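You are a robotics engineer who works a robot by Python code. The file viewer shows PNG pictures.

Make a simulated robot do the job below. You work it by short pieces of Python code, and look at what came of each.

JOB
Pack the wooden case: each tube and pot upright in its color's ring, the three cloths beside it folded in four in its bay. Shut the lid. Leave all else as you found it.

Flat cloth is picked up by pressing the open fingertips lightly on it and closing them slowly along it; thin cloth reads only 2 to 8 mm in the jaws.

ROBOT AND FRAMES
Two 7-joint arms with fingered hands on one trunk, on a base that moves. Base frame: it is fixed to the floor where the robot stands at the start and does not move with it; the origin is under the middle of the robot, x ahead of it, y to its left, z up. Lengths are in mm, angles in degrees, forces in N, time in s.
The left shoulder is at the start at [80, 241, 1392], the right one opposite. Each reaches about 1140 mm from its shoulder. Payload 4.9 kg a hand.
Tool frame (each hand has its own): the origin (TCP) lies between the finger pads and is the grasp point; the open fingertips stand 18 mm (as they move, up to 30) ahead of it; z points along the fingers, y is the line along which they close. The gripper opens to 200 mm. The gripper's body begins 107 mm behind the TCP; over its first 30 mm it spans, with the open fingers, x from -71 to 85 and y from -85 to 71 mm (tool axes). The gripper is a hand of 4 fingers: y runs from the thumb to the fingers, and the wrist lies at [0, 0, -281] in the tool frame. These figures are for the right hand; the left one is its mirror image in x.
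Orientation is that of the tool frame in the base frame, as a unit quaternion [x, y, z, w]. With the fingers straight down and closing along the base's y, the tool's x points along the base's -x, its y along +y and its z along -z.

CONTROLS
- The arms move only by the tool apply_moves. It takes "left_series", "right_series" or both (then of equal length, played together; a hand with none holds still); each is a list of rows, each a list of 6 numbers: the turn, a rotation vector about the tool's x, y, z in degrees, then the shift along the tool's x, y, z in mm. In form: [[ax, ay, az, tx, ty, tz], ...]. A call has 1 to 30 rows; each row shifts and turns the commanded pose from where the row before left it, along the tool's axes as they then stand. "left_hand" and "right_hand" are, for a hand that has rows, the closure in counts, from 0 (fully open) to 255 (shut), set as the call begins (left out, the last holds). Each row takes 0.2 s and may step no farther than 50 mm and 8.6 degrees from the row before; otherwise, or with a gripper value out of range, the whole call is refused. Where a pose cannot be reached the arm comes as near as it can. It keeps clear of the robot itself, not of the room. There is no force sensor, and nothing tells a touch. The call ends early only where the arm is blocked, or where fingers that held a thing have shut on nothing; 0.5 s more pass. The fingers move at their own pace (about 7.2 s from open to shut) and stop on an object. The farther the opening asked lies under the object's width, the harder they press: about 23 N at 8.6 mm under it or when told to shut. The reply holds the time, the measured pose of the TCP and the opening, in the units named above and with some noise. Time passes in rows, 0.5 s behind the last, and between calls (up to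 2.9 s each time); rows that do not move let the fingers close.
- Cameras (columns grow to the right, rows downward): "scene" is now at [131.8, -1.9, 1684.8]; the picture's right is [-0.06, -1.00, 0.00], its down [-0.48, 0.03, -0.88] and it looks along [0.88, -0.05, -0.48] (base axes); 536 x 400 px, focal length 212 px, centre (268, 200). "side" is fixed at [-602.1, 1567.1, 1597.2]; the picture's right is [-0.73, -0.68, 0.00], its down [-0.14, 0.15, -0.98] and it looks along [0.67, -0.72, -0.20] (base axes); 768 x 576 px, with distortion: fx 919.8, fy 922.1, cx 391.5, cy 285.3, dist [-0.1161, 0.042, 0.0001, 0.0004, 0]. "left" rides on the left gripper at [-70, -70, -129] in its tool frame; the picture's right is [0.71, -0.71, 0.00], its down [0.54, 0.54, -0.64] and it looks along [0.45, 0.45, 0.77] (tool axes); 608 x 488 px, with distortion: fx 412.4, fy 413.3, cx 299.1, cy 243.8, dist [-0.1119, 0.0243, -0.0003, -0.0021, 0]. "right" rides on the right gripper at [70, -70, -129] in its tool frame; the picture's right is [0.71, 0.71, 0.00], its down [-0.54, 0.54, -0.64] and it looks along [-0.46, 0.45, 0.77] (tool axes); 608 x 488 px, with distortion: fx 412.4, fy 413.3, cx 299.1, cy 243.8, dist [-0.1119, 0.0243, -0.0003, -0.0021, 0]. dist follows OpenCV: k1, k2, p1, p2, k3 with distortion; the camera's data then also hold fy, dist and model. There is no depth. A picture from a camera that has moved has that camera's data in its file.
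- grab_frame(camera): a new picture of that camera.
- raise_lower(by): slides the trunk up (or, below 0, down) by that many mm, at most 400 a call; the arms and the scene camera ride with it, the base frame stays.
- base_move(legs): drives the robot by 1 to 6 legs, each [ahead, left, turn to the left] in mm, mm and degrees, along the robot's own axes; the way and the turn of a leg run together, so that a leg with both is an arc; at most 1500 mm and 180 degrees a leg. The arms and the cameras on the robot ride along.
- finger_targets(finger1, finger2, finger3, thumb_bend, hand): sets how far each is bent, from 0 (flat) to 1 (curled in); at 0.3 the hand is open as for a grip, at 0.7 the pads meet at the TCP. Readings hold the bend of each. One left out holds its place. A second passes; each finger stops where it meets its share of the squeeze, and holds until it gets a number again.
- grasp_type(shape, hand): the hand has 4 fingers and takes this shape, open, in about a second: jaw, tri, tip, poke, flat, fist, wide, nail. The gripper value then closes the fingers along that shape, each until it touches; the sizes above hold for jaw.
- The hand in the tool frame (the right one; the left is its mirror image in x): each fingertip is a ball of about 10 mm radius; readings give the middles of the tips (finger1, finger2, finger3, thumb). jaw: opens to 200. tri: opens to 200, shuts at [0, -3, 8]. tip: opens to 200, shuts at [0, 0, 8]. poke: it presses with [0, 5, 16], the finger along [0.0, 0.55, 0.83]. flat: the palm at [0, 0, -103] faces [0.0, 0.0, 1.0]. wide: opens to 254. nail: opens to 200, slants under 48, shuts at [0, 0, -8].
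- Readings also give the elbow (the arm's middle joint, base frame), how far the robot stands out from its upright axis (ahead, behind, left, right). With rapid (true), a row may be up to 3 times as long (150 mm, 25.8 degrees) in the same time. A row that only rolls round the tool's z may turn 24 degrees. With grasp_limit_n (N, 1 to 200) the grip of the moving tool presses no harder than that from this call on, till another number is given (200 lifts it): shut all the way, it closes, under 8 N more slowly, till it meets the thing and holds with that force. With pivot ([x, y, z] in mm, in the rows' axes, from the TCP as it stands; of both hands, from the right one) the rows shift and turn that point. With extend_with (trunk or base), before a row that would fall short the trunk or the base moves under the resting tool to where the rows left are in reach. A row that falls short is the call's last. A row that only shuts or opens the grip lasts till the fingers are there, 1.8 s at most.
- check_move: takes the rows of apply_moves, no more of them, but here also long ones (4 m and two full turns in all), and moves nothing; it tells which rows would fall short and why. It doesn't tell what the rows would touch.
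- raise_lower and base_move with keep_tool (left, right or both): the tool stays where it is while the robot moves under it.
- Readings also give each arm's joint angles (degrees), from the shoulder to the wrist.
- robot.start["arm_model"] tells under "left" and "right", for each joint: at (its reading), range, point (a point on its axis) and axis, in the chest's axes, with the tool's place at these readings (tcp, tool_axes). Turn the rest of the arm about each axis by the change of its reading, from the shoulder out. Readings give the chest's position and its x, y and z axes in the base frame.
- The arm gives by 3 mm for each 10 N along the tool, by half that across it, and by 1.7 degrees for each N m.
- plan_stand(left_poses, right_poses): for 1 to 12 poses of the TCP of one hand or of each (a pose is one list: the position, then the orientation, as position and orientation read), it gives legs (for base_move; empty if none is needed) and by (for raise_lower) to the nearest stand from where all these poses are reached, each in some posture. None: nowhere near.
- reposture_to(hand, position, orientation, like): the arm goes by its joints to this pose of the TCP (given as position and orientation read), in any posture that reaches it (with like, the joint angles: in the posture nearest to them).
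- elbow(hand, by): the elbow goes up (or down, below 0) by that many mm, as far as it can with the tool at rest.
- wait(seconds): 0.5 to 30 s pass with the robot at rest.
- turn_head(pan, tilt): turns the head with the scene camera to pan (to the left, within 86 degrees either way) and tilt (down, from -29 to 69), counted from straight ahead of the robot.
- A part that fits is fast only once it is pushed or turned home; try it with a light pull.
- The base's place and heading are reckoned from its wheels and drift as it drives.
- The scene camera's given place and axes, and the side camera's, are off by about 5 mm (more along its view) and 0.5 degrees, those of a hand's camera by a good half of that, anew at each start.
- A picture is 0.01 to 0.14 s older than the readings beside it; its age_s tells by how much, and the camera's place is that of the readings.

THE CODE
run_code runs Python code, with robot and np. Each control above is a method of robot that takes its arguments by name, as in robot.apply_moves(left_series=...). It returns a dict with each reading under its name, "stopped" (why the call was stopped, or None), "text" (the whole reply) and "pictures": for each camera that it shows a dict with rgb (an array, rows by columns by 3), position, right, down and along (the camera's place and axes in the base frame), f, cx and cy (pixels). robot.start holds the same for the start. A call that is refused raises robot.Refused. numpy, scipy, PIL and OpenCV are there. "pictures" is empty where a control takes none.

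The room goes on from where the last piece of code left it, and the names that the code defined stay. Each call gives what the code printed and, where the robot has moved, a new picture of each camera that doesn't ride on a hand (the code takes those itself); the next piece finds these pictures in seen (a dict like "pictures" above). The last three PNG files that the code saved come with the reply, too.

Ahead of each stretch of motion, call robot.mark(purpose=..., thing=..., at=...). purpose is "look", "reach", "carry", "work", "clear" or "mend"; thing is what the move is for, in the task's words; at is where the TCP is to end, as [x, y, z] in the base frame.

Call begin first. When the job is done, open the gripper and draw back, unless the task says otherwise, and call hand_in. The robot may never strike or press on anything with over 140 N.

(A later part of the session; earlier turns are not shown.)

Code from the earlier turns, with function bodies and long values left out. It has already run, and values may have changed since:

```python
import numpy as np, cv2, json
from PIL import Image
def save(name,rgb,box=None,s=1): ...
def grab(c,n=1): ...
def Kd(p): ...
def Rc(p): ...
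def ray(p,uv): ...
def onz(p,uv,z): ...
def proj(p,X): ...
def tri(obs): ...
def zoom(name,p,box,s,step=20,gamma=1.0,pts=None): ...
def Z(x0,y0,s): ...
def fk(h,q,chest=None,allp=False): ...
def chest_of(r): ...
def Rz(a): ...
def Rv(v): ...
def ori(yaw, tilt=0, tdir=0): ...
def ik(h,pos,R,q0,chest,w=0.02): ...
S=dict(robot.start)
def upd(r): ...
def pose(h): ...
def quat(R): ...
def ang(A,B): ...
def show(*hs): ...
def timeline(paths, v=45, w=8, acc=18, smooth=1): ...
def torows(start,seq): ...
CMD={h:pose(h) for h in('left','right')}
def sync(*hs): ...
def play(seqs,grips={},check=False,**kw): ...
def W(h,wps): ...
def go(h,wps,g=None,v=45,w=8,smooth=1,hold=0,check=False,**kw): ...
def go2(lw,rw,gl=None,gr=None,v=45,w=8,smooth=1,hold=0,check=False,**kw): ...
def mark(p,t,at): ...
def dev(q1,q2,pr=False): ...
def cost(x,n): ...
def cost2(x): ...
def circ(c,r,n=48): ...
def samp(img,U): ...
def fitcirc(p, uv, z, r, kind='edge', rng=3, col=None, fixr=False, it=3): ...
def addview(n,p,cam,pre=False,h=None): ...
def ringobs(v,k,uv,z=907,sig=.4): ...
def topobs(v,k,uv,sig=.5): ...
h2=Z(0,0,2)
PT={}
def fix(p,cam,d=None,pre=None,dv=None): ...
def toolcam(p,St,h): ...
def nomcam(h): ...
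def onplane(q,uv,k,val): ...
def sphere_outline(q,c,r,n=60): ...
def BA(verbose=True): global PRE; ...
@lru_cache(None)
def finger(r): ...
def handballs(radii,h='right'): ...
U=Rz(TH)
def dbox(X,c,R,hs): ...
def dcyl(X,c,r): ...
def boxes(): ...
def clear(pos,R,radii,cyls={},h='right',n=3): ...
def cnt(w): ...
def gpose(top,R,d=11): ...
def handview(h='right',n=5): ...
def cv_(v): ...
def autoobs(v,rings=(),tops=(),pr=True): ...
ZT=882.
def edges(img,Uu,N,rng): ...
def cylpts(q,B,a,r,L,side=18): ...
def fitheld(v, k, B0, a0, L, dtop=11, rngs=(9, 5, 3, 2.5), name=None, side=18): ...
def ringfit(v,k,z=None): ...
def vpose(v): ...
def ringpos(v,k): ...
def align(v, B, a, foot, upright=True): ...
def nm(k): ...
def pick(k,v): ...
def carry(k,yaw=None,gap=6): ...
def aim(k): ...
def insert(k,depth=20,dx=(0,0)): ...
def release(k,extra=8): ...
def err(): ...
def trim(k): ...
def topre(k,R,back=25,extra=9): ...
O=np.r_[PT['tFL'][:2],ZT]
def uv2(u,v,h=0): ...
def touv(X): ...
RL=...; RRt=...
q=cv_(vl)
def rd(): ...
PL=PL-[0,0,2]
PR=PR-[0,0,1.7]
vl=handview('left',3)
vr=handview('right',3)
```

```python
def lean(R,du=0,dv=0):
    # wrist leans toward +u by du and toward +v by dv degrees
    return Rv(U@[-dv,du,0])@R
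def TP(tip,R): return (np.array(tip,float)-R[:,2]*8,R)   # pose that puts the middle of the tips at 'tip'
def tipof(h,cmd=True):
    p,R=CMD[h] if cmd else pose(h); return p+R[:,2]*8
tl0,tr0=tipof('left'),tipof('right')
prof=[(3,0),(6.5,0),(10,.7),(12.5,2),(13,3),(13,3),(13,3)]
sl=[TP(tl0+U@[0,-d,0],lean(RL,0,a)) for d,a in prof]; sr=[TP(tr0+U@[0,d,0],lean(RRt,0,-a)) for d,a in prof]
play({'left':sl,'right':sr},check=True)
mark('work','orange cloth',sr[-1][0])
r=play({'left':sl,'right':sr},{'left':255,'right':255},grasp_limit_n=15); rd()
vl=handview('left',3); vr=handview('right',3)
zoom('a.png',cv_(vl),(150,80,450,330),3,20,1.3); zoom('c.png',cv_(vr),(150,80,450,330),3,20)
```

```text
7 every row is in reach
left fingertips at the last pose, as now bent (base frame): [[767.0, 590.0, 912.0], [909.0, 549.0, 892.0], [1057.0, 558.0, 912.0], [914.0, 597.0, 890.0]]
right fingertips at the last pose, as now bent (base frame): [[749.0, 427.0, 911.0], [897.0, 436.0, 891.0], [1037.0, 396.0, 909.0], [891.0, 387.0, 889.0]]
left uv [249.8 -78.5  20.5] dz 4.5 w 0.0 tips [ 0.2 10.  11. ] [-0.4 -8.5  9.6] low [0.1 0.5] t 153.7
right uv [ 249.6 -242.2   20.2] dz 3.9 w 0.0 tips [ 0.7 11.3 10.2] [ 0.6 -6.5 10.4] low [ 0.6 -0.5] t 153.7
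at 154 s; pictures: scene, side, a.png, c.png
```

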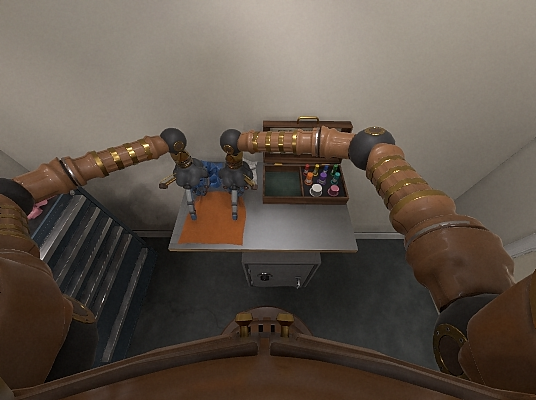

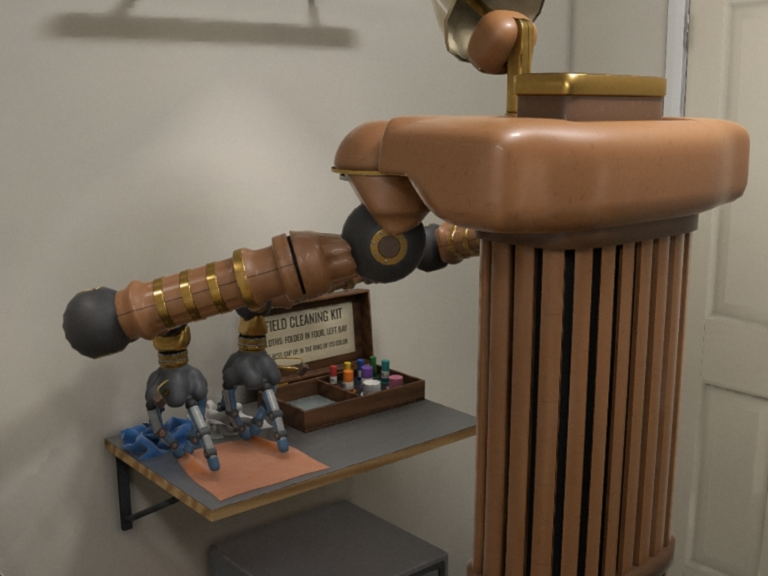

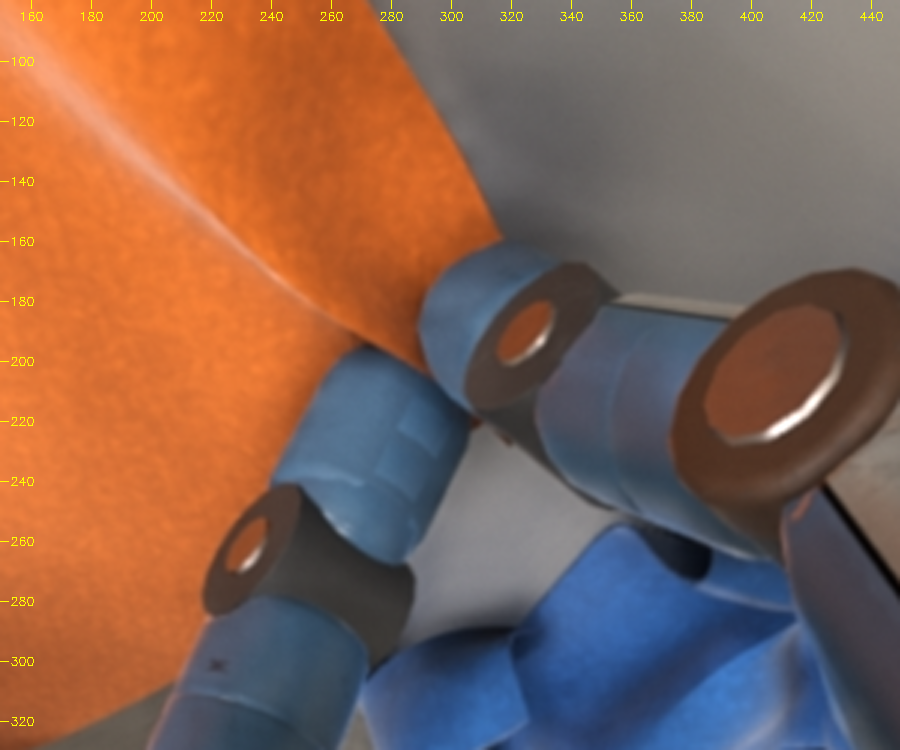

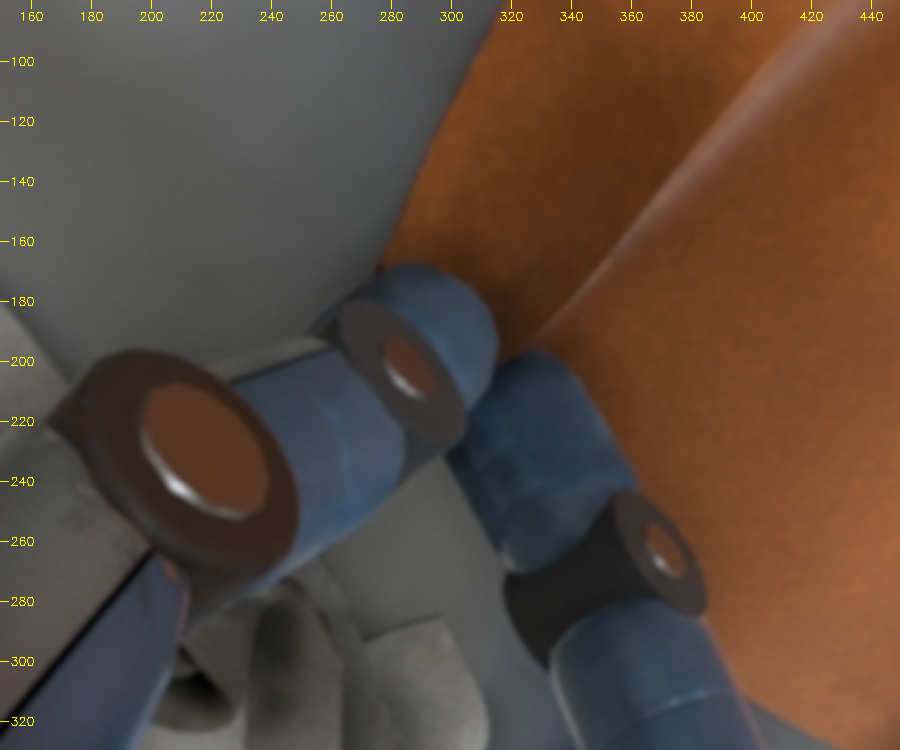

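```python
def arc(th,uc=136,a=114,b=100): return uc+a*np.cos(np.radians(th)),10+b*np.sin(np.radians(th))
vL,vR=touv(tipof('left'))[1],touv(tipof('right'))[1]; print(vL,vR)
RLf,RRf=CMD['left'][1],CMD['right'][1]
ths=[12,25,40,55]
mark('work','orange cloth',uv2(22,vR,25))
go2([TP(uv2(arc(t)[0],vL,arc(t)[1]),RLf) for t in ths],[TP(uv2(arc(t)[0],vR,arc(t)[1]),RRf) for t in ths],v=16); rd()
def look(box=(100,330,440,530),s=3.5,hands=True):
    global vl,vr,PSd,PSc
    PSd=fix(grab('side',6),'side'); PSc=fix(grab('scene',6),'scene')
    A=cv2.resize(np.clip(255*(PSd['rgb']/255)**.8,0,255).astype(np.uint8)[box[1]:box[3],box[0]:box[2]],None,fx=s,fy=s,interpolation=cv2.INTER_CUBIC)
    Image.fromarray(A).save('b.png')
    if hands:
        vl=handview('left',3); vr=handview('right',3)
        zoom('a.png',cv_(vl),(0,0,608,488),1.5,40,1.3); zoom('c.png',cv_(vr),(0,0,608,488),1.5,40,.9)
look()
```

```text
-77.99999999999997 -241.00000000000003
left uv [200.2 -78.3 100.6] dz 0.7 w 0.0 tips [ 0.2 10.  11. ] [-0.4 -8.5  9.6] low [80.2 80.6] t 156.5
right uv [ 201.7 -241.4   99.3] dz -0.6 w 0.0 tips [1.  9.  9.1] [-0.4 -7.3  8.9] low [80.7 80. ] t 156.5
at 159 s; pictures: scene, side, b.png, a.png, c.png
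```

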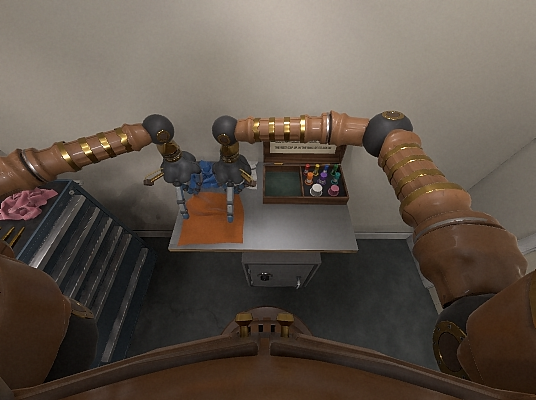

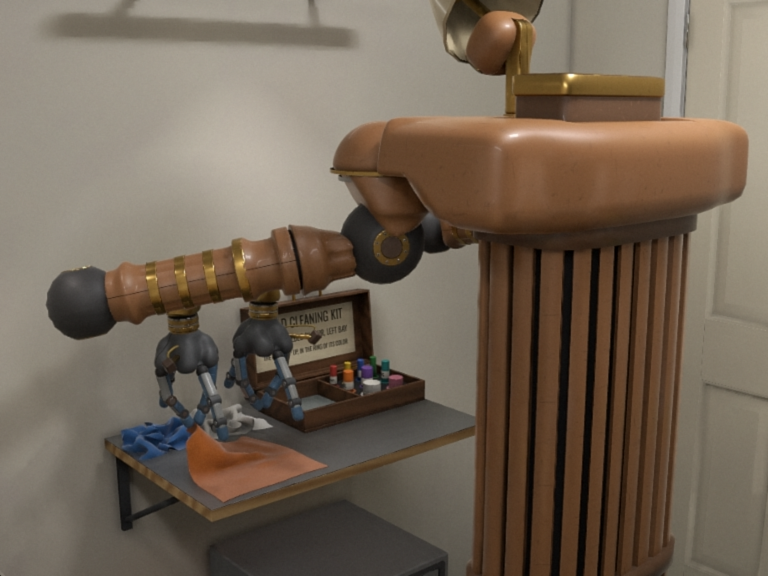

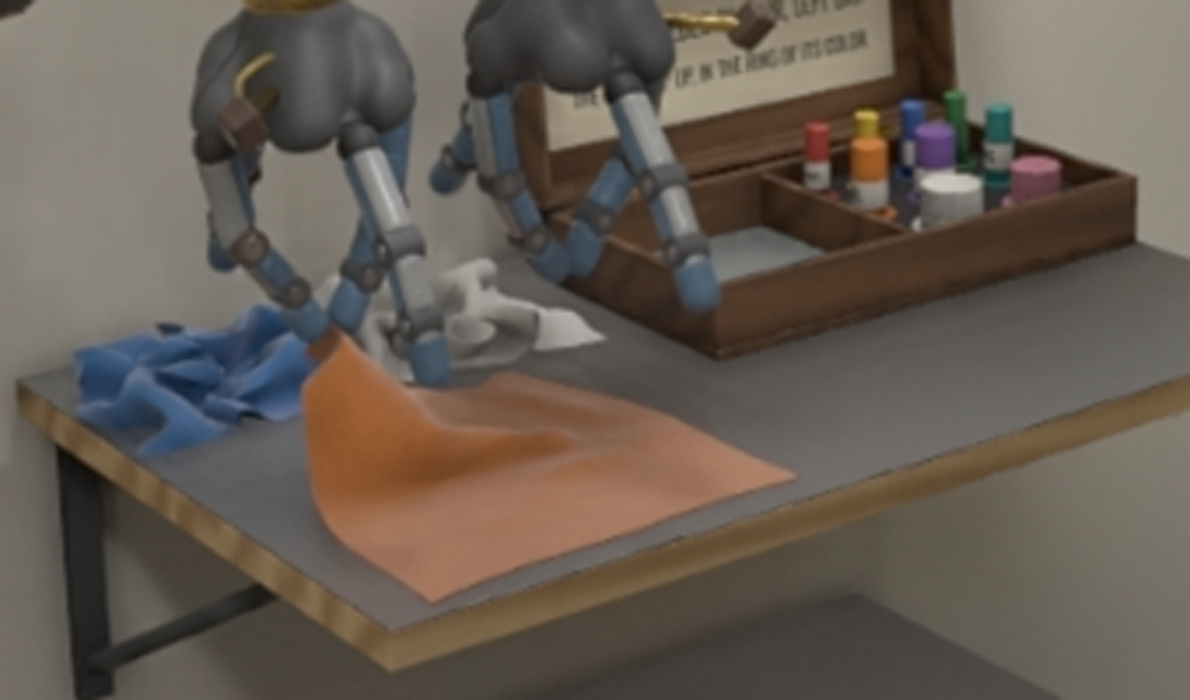

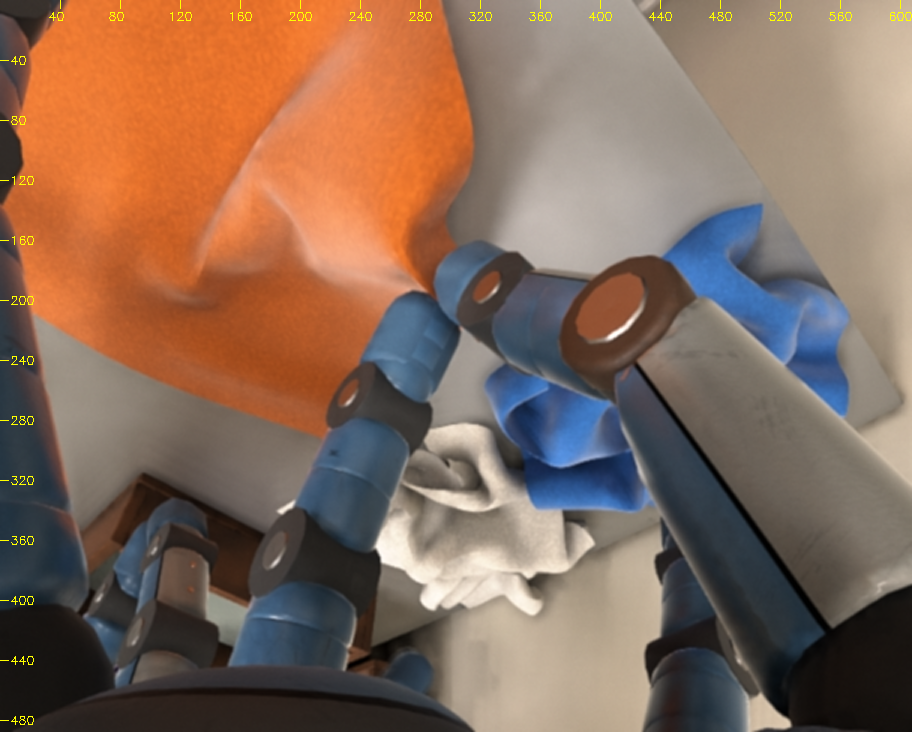

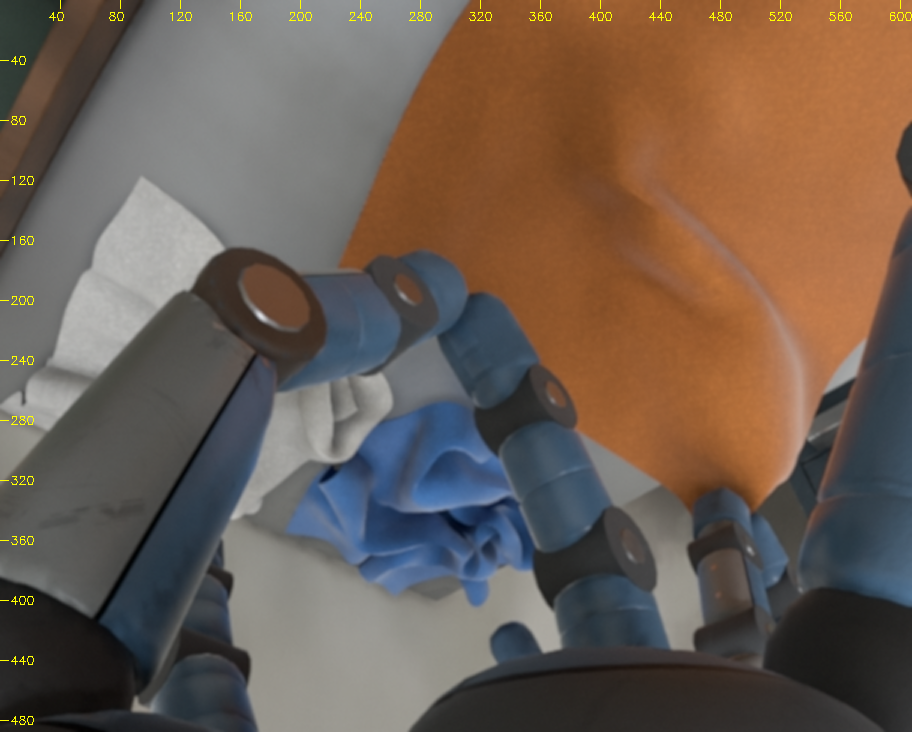

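```python
def ortho(q,ur=(-30,470),vr_=(30,-400),h=1,s=2,gamma=1.,pts=None):
    us=np.arange(ur[1],ur[0],-1/s); vs=np.arange(vr_[0],vr_[1],-1/s)
    VV,UU=np.meshgrid(vs,us); X=O+np.stack([UU,VV,UU*0+h],-1)@U.T
    Y=(X-q['position'])@Rc(q); z=np.maximum(Y[...,2],1e-3); x,y=Y[...,0]/z,Y[...,1]/z; K,d=Kd(q); r2=x*x+y*y; f=1+d[0]*r2+d[1]*r2*r2
    mx=K[0,0]*(x*f+2*d[2]*x*y+d[3]*(r2+2*x*x))+K[0,2]; my=K[1,1]*(y*f+d[2]*(r2+2*y*y)+2*d[3]*x*y)+K[1,2]; mx[(Y[...,2]<10)|(r2>3)]=-9
    im=cv2.remap(np.clip(255*(q['rgb']/255)**gamma,0,255).astype(np.uint8),mx.astype(np.float32),my.astype(np.float32),cv2.INTER_CUBIC)
    ov=im.copy()
    for u in range(int(np.ceil(ur[0]/50))*50,ur[1],50):
        yy=int((ur[1]-u)*s); cv2.line(ov,(0,yy),(im.shape[1],yy),(255,255,255),1); cv2.putText(im,str(u),(2,yy-2),0,.45,(255,255,0),1); cv2.putText(ov,str(u),(2,yy-2),0,.45,(255,255,0),1)
    for v_ in range(int(np.ceil(vr_[1]/50))*50,vr_[0]+1,50):
        xx=int((vr_[0]-v_)*s); cv2.line(ov,(xx,0),(xx,im.shape[0]),(255,255,255),1); cv2.putText(im,str(v_),(xx+2,12),0,.45,(255,255,0),1); cv2.putText(ov,str(v_),(xx+2,12),0,.45,(255,255,0),1)
    im=cv2.addWeighted(im,.75,ov,.25,0)
    for p_ in pts or []: cv2.drawMarker(im,(int((vr_[0]-p_[1])*s),int((ur[1]-p_[0])*s)),(0,255,0),cv2.MARKER_CROSS,9,1)
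    return im
def maps(name,qs,**kw): Image.fromarray(np.hstack([ortho(q,**kw) for q in qs])).save(name)
maps('a.png',[PSd,PSc],ur=(-30,350),vr_=(20,-350)); maps('c.png',[cv_(vl),cv_(vr)],ur=(-30,350),vr_=(20,-350))
```

```text
at 159 s; pictures: a.png, c.png
```

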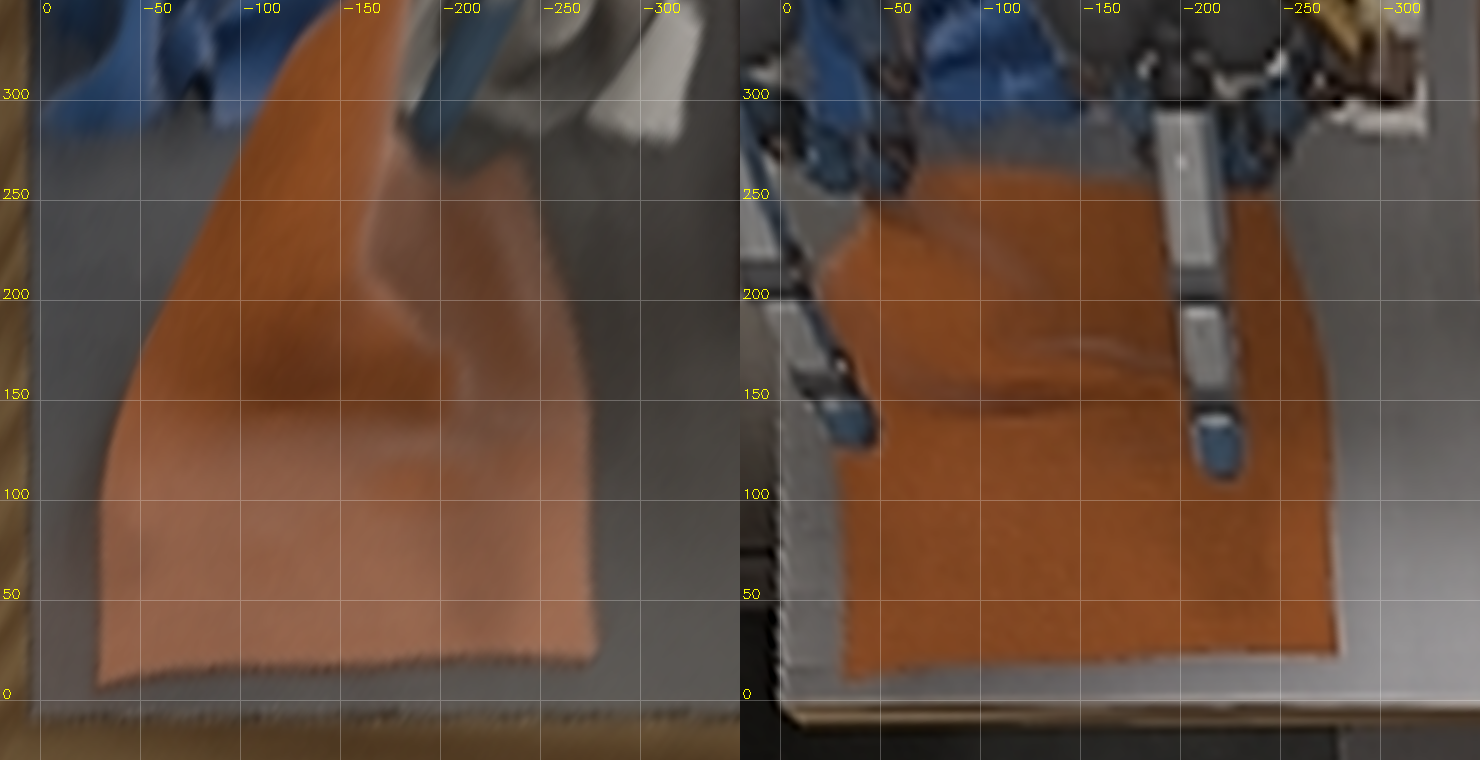

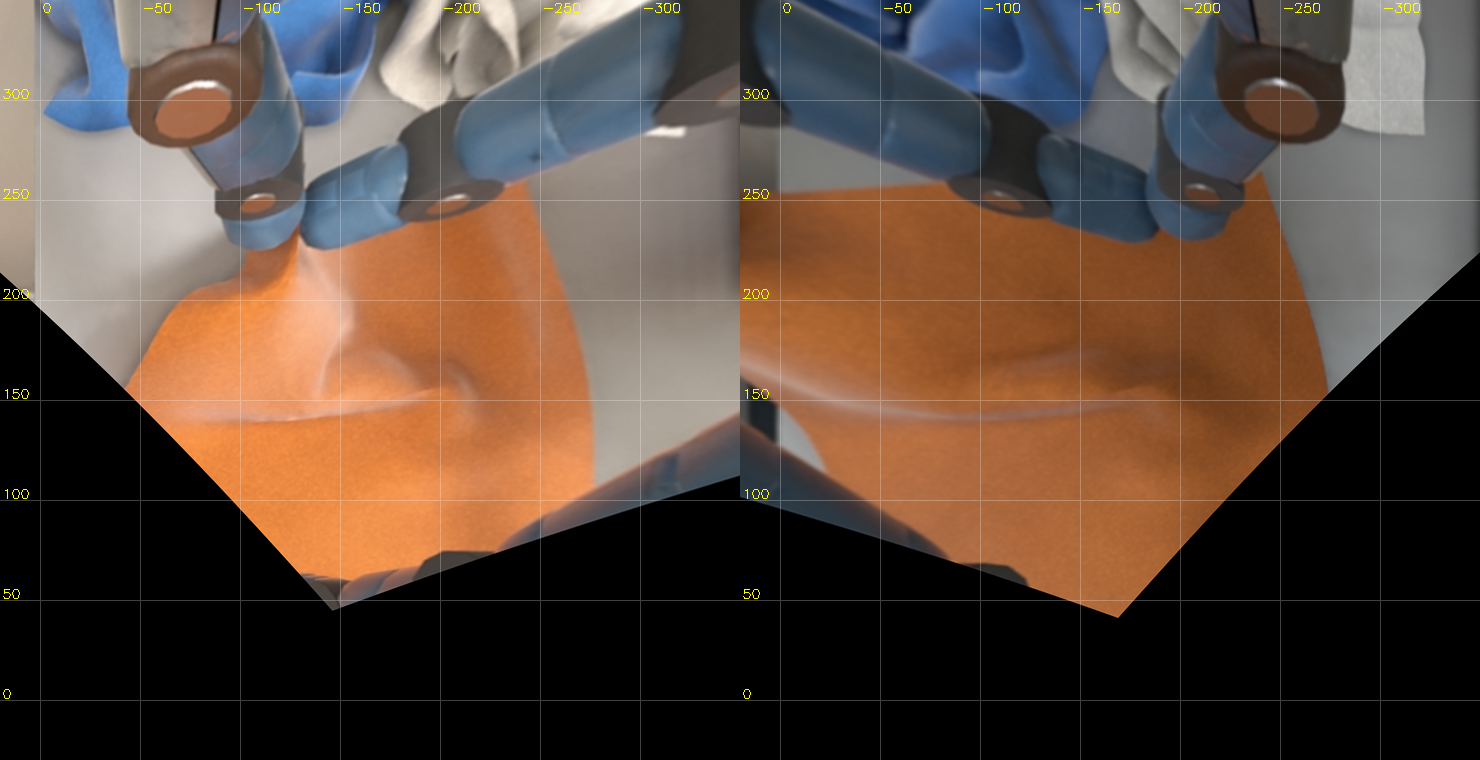

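```python
mark('mend','orange cloth',uv2(247,-212,16))
go2([TP(uv2(228,-45,62),lean(RL,0,7))],[TP(uv2(245,-214,40),RRt)],gr=cnt(42),v=14,hold=2); rd()
look(); maps('a.png',[cv_(vl),cv_(vr)],ur=(100,350),vr_=(-50,-350),s=2.5)
```

```text
left uv [226.5 -44.8  70.3] dz 0.4 w 0.0 tips [-0.3  9.9 12.7] [-0.4 -8.5  9.6] low [48.9 49.7] t 160.8
right uv [ 245.5 -213.8   47.7] dz -0.3 w 42.9 tips [ 0.  30.9  7.7] [ -0.3 -29.6   8.4] low [29.9 29.4] t 160.8
at 163 s; pictures: scene, side, b.png, c.png, a.png
```

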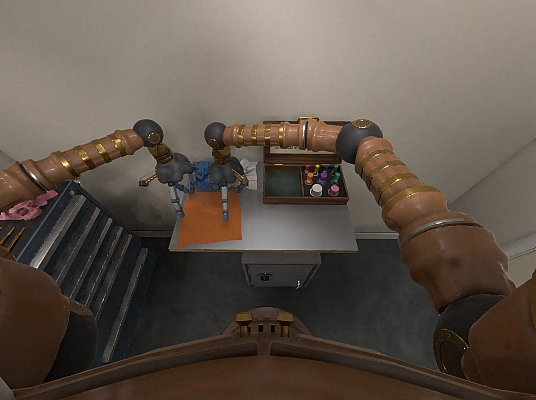

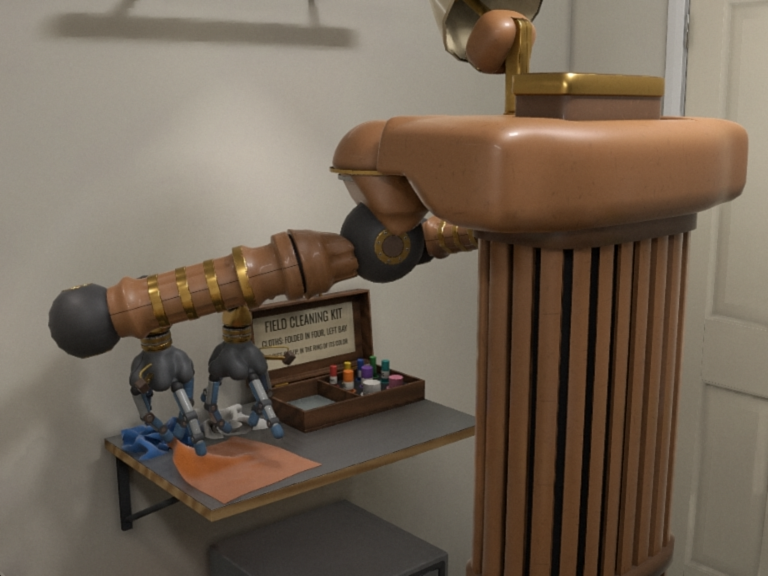

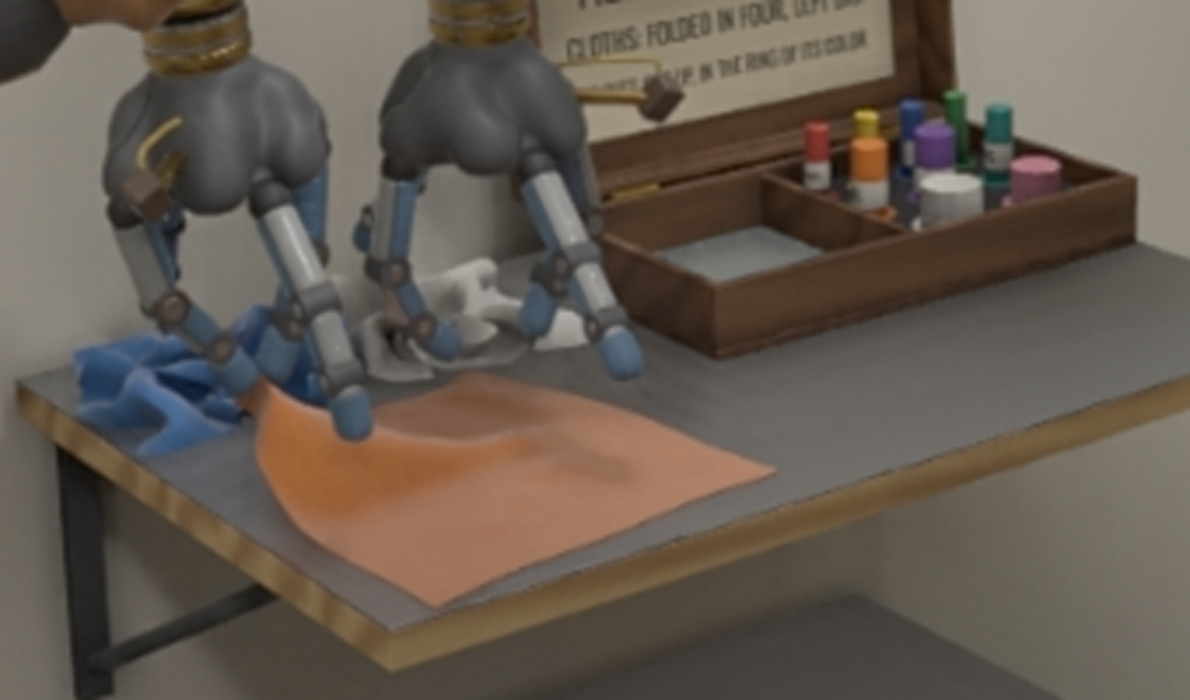

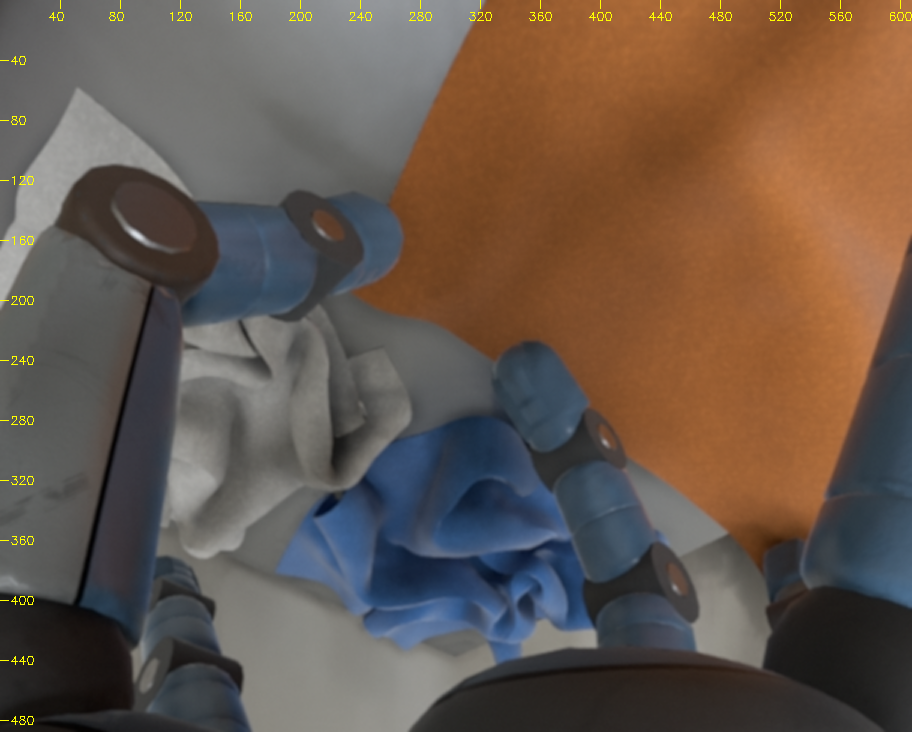

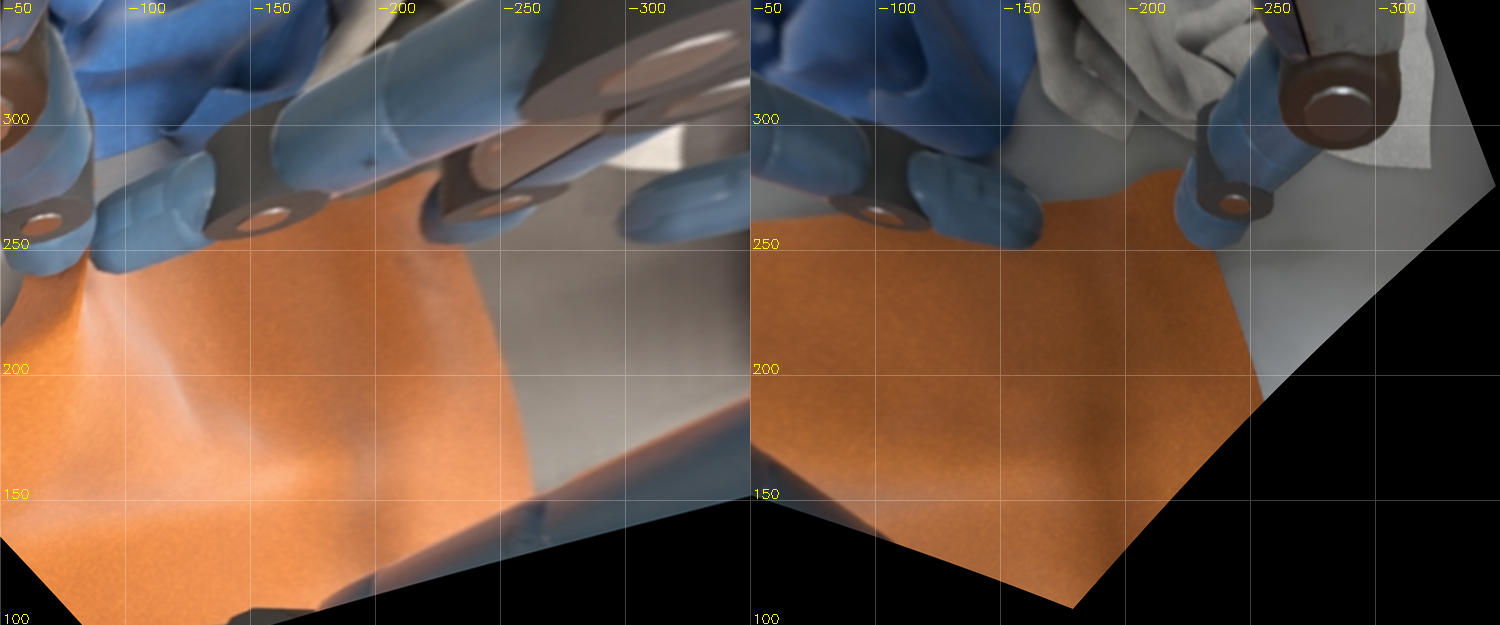

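```python
mark('mend','orange cloth',uv2(254,-197,16))
go('right',[uv2(254,-197,28),uv2(254,-197,16.3)],v=[12,5]); rd()
tr0=tipof('right')
prof=[(3.5,0),(7.5,0),(11.5,.3),(15,1),(18,2),(19,3),(19,3),(19,3),(19,3)]
r=play({'right':[TP(tr0+U@[0,d,.1*d],lean(RRt,0,-a)) for d,a in prof]},{'right':255}); rd()
vr=handview('right',3); zoom('c.png',cv_(vr),(150,80,450,330),3,20)
```

```text
left uv [226.3 -44.6  70.6] dz 0.7 w 0.0 tips [-0.3  9.9 12.7] [-0.4 -8.5  9.6] low [49.2 50. ] t 164.6
right uv [ 254.3 -196.5   18. ] dz 1.7 w 42.9 tips [ 0.  30.9  7.7] [ -0.3 -29.6   8.4] low [ 0.2 -0.3] t 164.6
left uv [226.3 -44.7  70.4] dz 0.5 w 0.0 tips [-0.3  9.9 12.7] [-0.4 -8.5  9.6] low [49.  49.8] t 166.9
right uv [ 254.3 -178.    19.7] dz 1.5 w 0.0 tips [ 1.6 11.5 10.1] [-0.2 -6.8  8.7] low [0.3 0.6] t 166.9
at 167 s; pictures: scene, side, c.png
```

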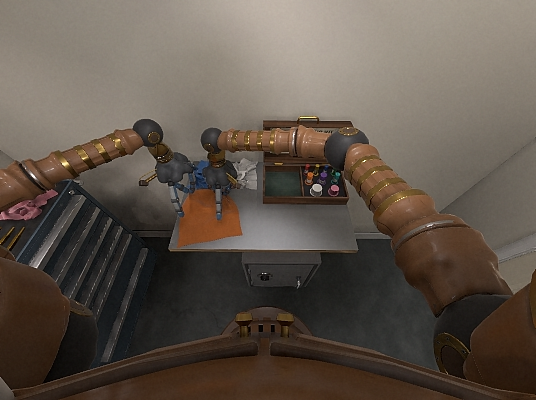

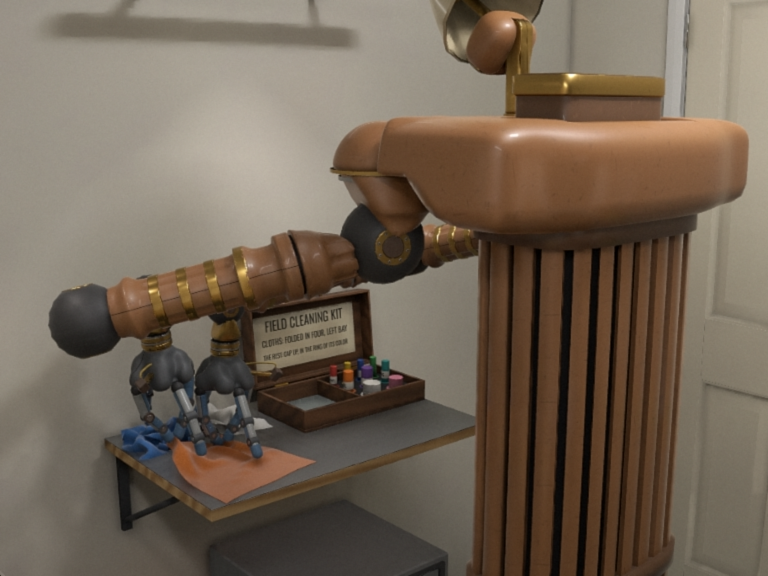

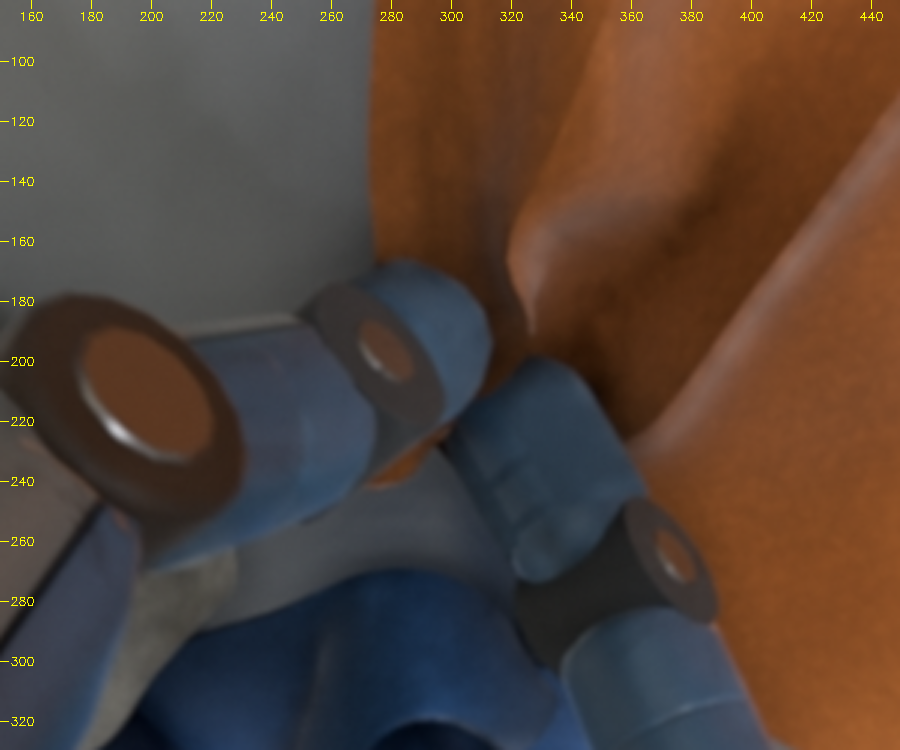

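```python
RRf=lean(RRt,0,-4); RLf=lean(RL,0,4)
go2([TP(uv2(228,-50,62),lean(RL,0,6)),TP(uv2(226,-62,66),RLf)],[TP(uv2(252,-181,28),RRf),TP(uv2(226,-226,66),RRf)],v=12); rd(); look()
```

```text
left uv [224.4 -61.9  74.4] dz 0.4 w 0.0 tips [-0.3  9.9 12.7] [-0.4 -8.5  9.6] low [52.5 54.2] t 172.1
right uv [ 226.1 -225.6   73.8] dz -0.2 w 0.0 tips [ 1.5 13.5  9.7] [-0.2 -6.8  8.7] low [55.1 54.6] t 172.1
at 174 s; pictures: scene, side, b.png, a.png, c.png
```

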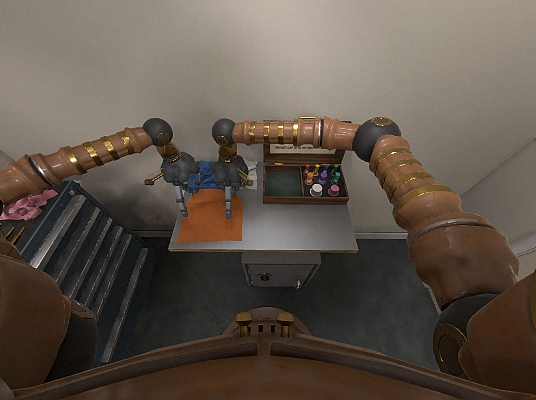

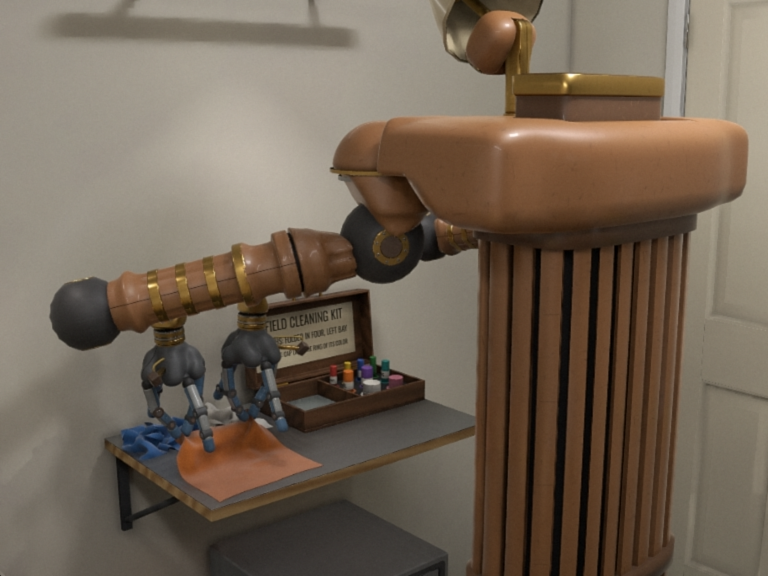

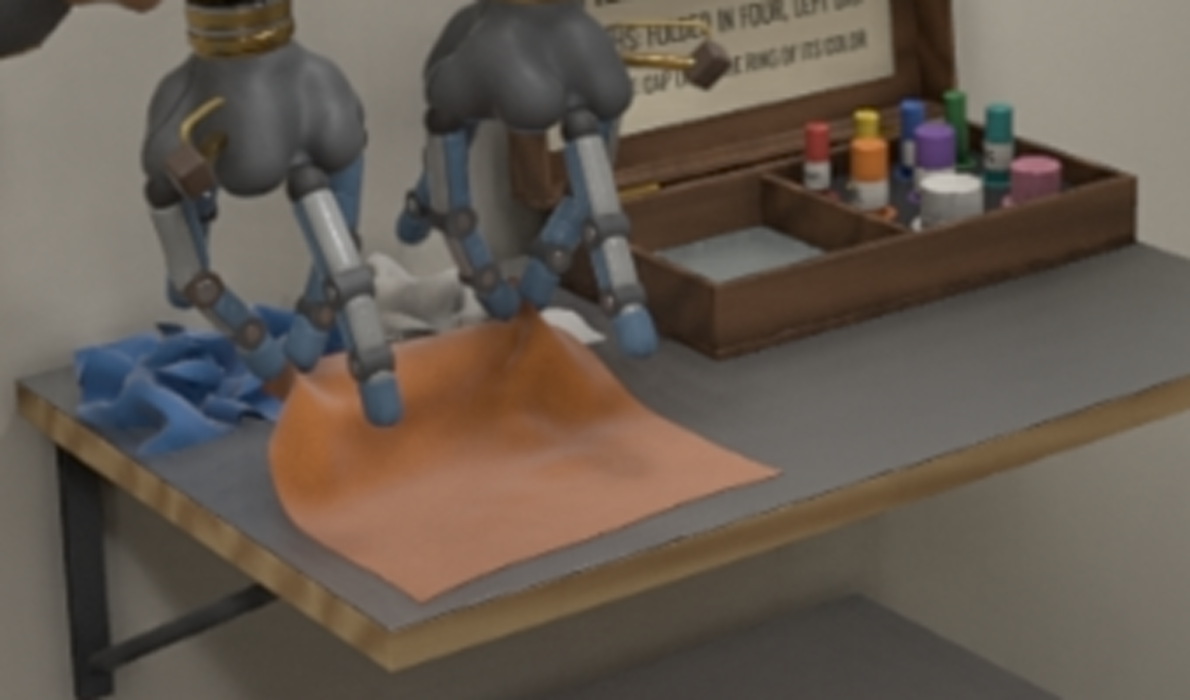

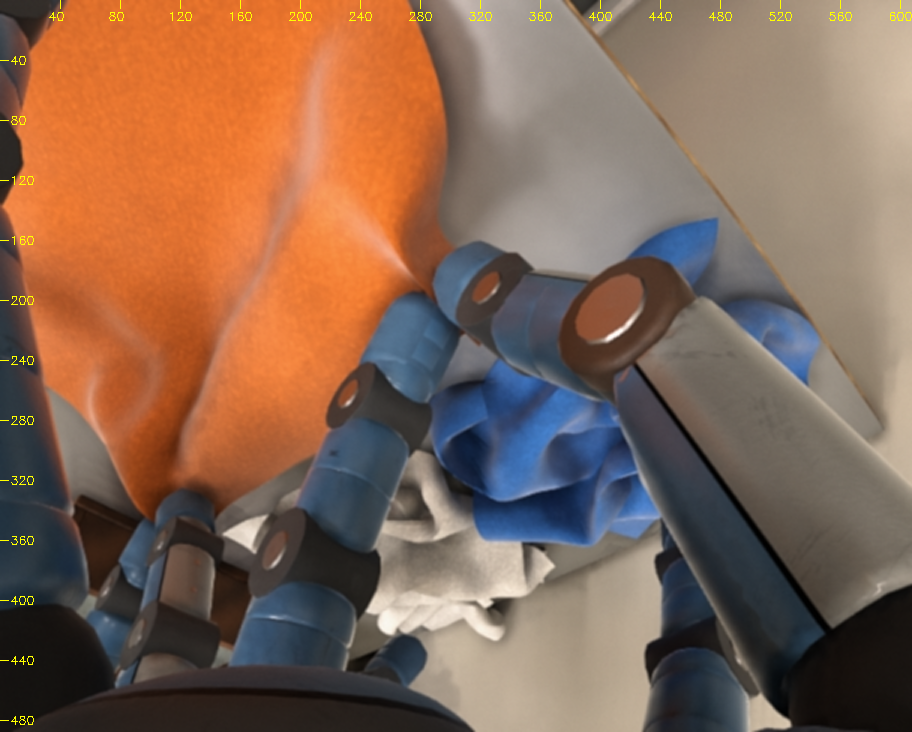

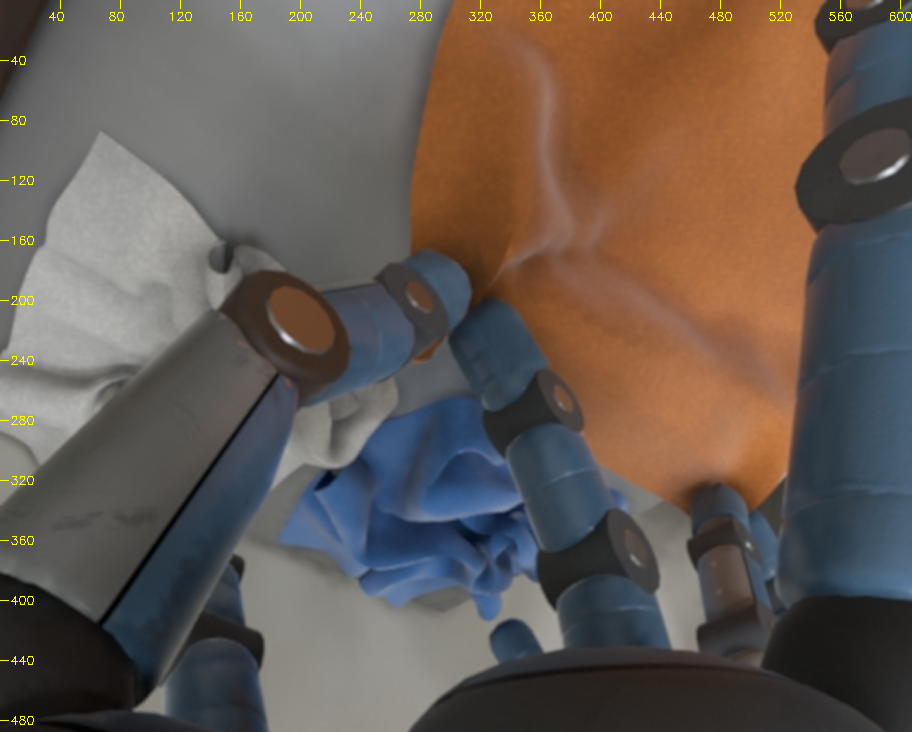

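```python
maps('a.png',[PSd,PSc],ur=(-30,300),vr_=(20,-350))
def foldpath(uL,uR,vL,vR,phi,hend):
    A=[(205,92,8),(170,112,22),(130,116,36),(95,102,46),(68,74,phi-2),(55,hend,phi)]
    Lw=[];Rw=[]
    for i,(u,h,ph) in enumerate(A):
        t=(i+1)/len(A); 
        Lw.append(TP(uv2(u+(uL-55)*t,-62+(vL+62)*t,h),Rv(U@[0,-ph,0])@RLf)); Rw.append(TP(uv2(u+(uR-55)*t,-226+(vR+226)*t,h),Rv(U@[0,-ph,0])@RRf))
    return Lw,Rw
for phi in(55,62):
    Lw,Rw=foldpath(42,68,-62,-228,phi,45)
    go2(Lw,Rw,v=20,w=6,check=True)
for hh,Wp in(('left',Lw),('right',Rw)):
    print([touv(p+R@[146*(1 if hh=='right' else -1),0,-12]).round().tolist() for p,R in Wp])
```

```text
14 left hand would fall short: row 8, 9, 10, 11, 12, 13 (row 8: joint 4 at its end (1 is at the shoulder); short by 8.0 mm and 2.0 degrees; another posture of the arm reaches the last pose; with extend_with the robot looks for a place from which the rows are in reach)
left fingertips at the last pose, as now bent (base frame): [[638.0, 620.0, 834.0], [706.0, 602.0, 926.0], [771.0, 605.0, 1028.0], [708.0, 621.0, 926.0]]
right fingertips at the last pose, as now bent (base frame): [[642.0, 453.0, 827.0], [717.0, 458.0, 925.0], [783.0, 437.0, 1036.0], [716.0, 438.0, 925.0]]
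14 left hand would fall short: row 8, 9, 10, 11, 12, 13, 14 (row 8: joint 4 at its end (1 is at the shoulder); short by 11.0 mm and 3.0 degrees; another posture of the arm reaches the last pose; with extend_with the robot looks for a place from which the rows are in reach)
left fingertips at the last pose, as now bent (base frame): [[650.0, 618.0, 827.0], [707.0, 602.0, 926.0], [759.0, 606.0, 1036.0], [709.0, 621.0, 926.0]]
right fingertips at the last pose, as now bent (base frame): [[655.0, 451.0, 819.0], [717.0, 458.0, 925.0], [769.0, 439.0, 1043.0], [716.0, 438.0, 925.0]]
[[55.0, -61.0, 91.0], [23.0, -61.0, 76.0], [-6.0, -61.0, 46.0], [-29.0, -61.0, 11.0], [-33.0, -61.0, -42.0], [-44.0, -61.0, -75.0]]
[[60.0, -228.0, 91.0], [31.0, -228.0, 76.0], [7.0, -228.0, 46.0], [-12.0, -229.0, 11.0], [-11.0, -229.0, -42.0], [-18.0, -229.0, -75.0]]
at 178 s; pictures: scene, side, a.png
```

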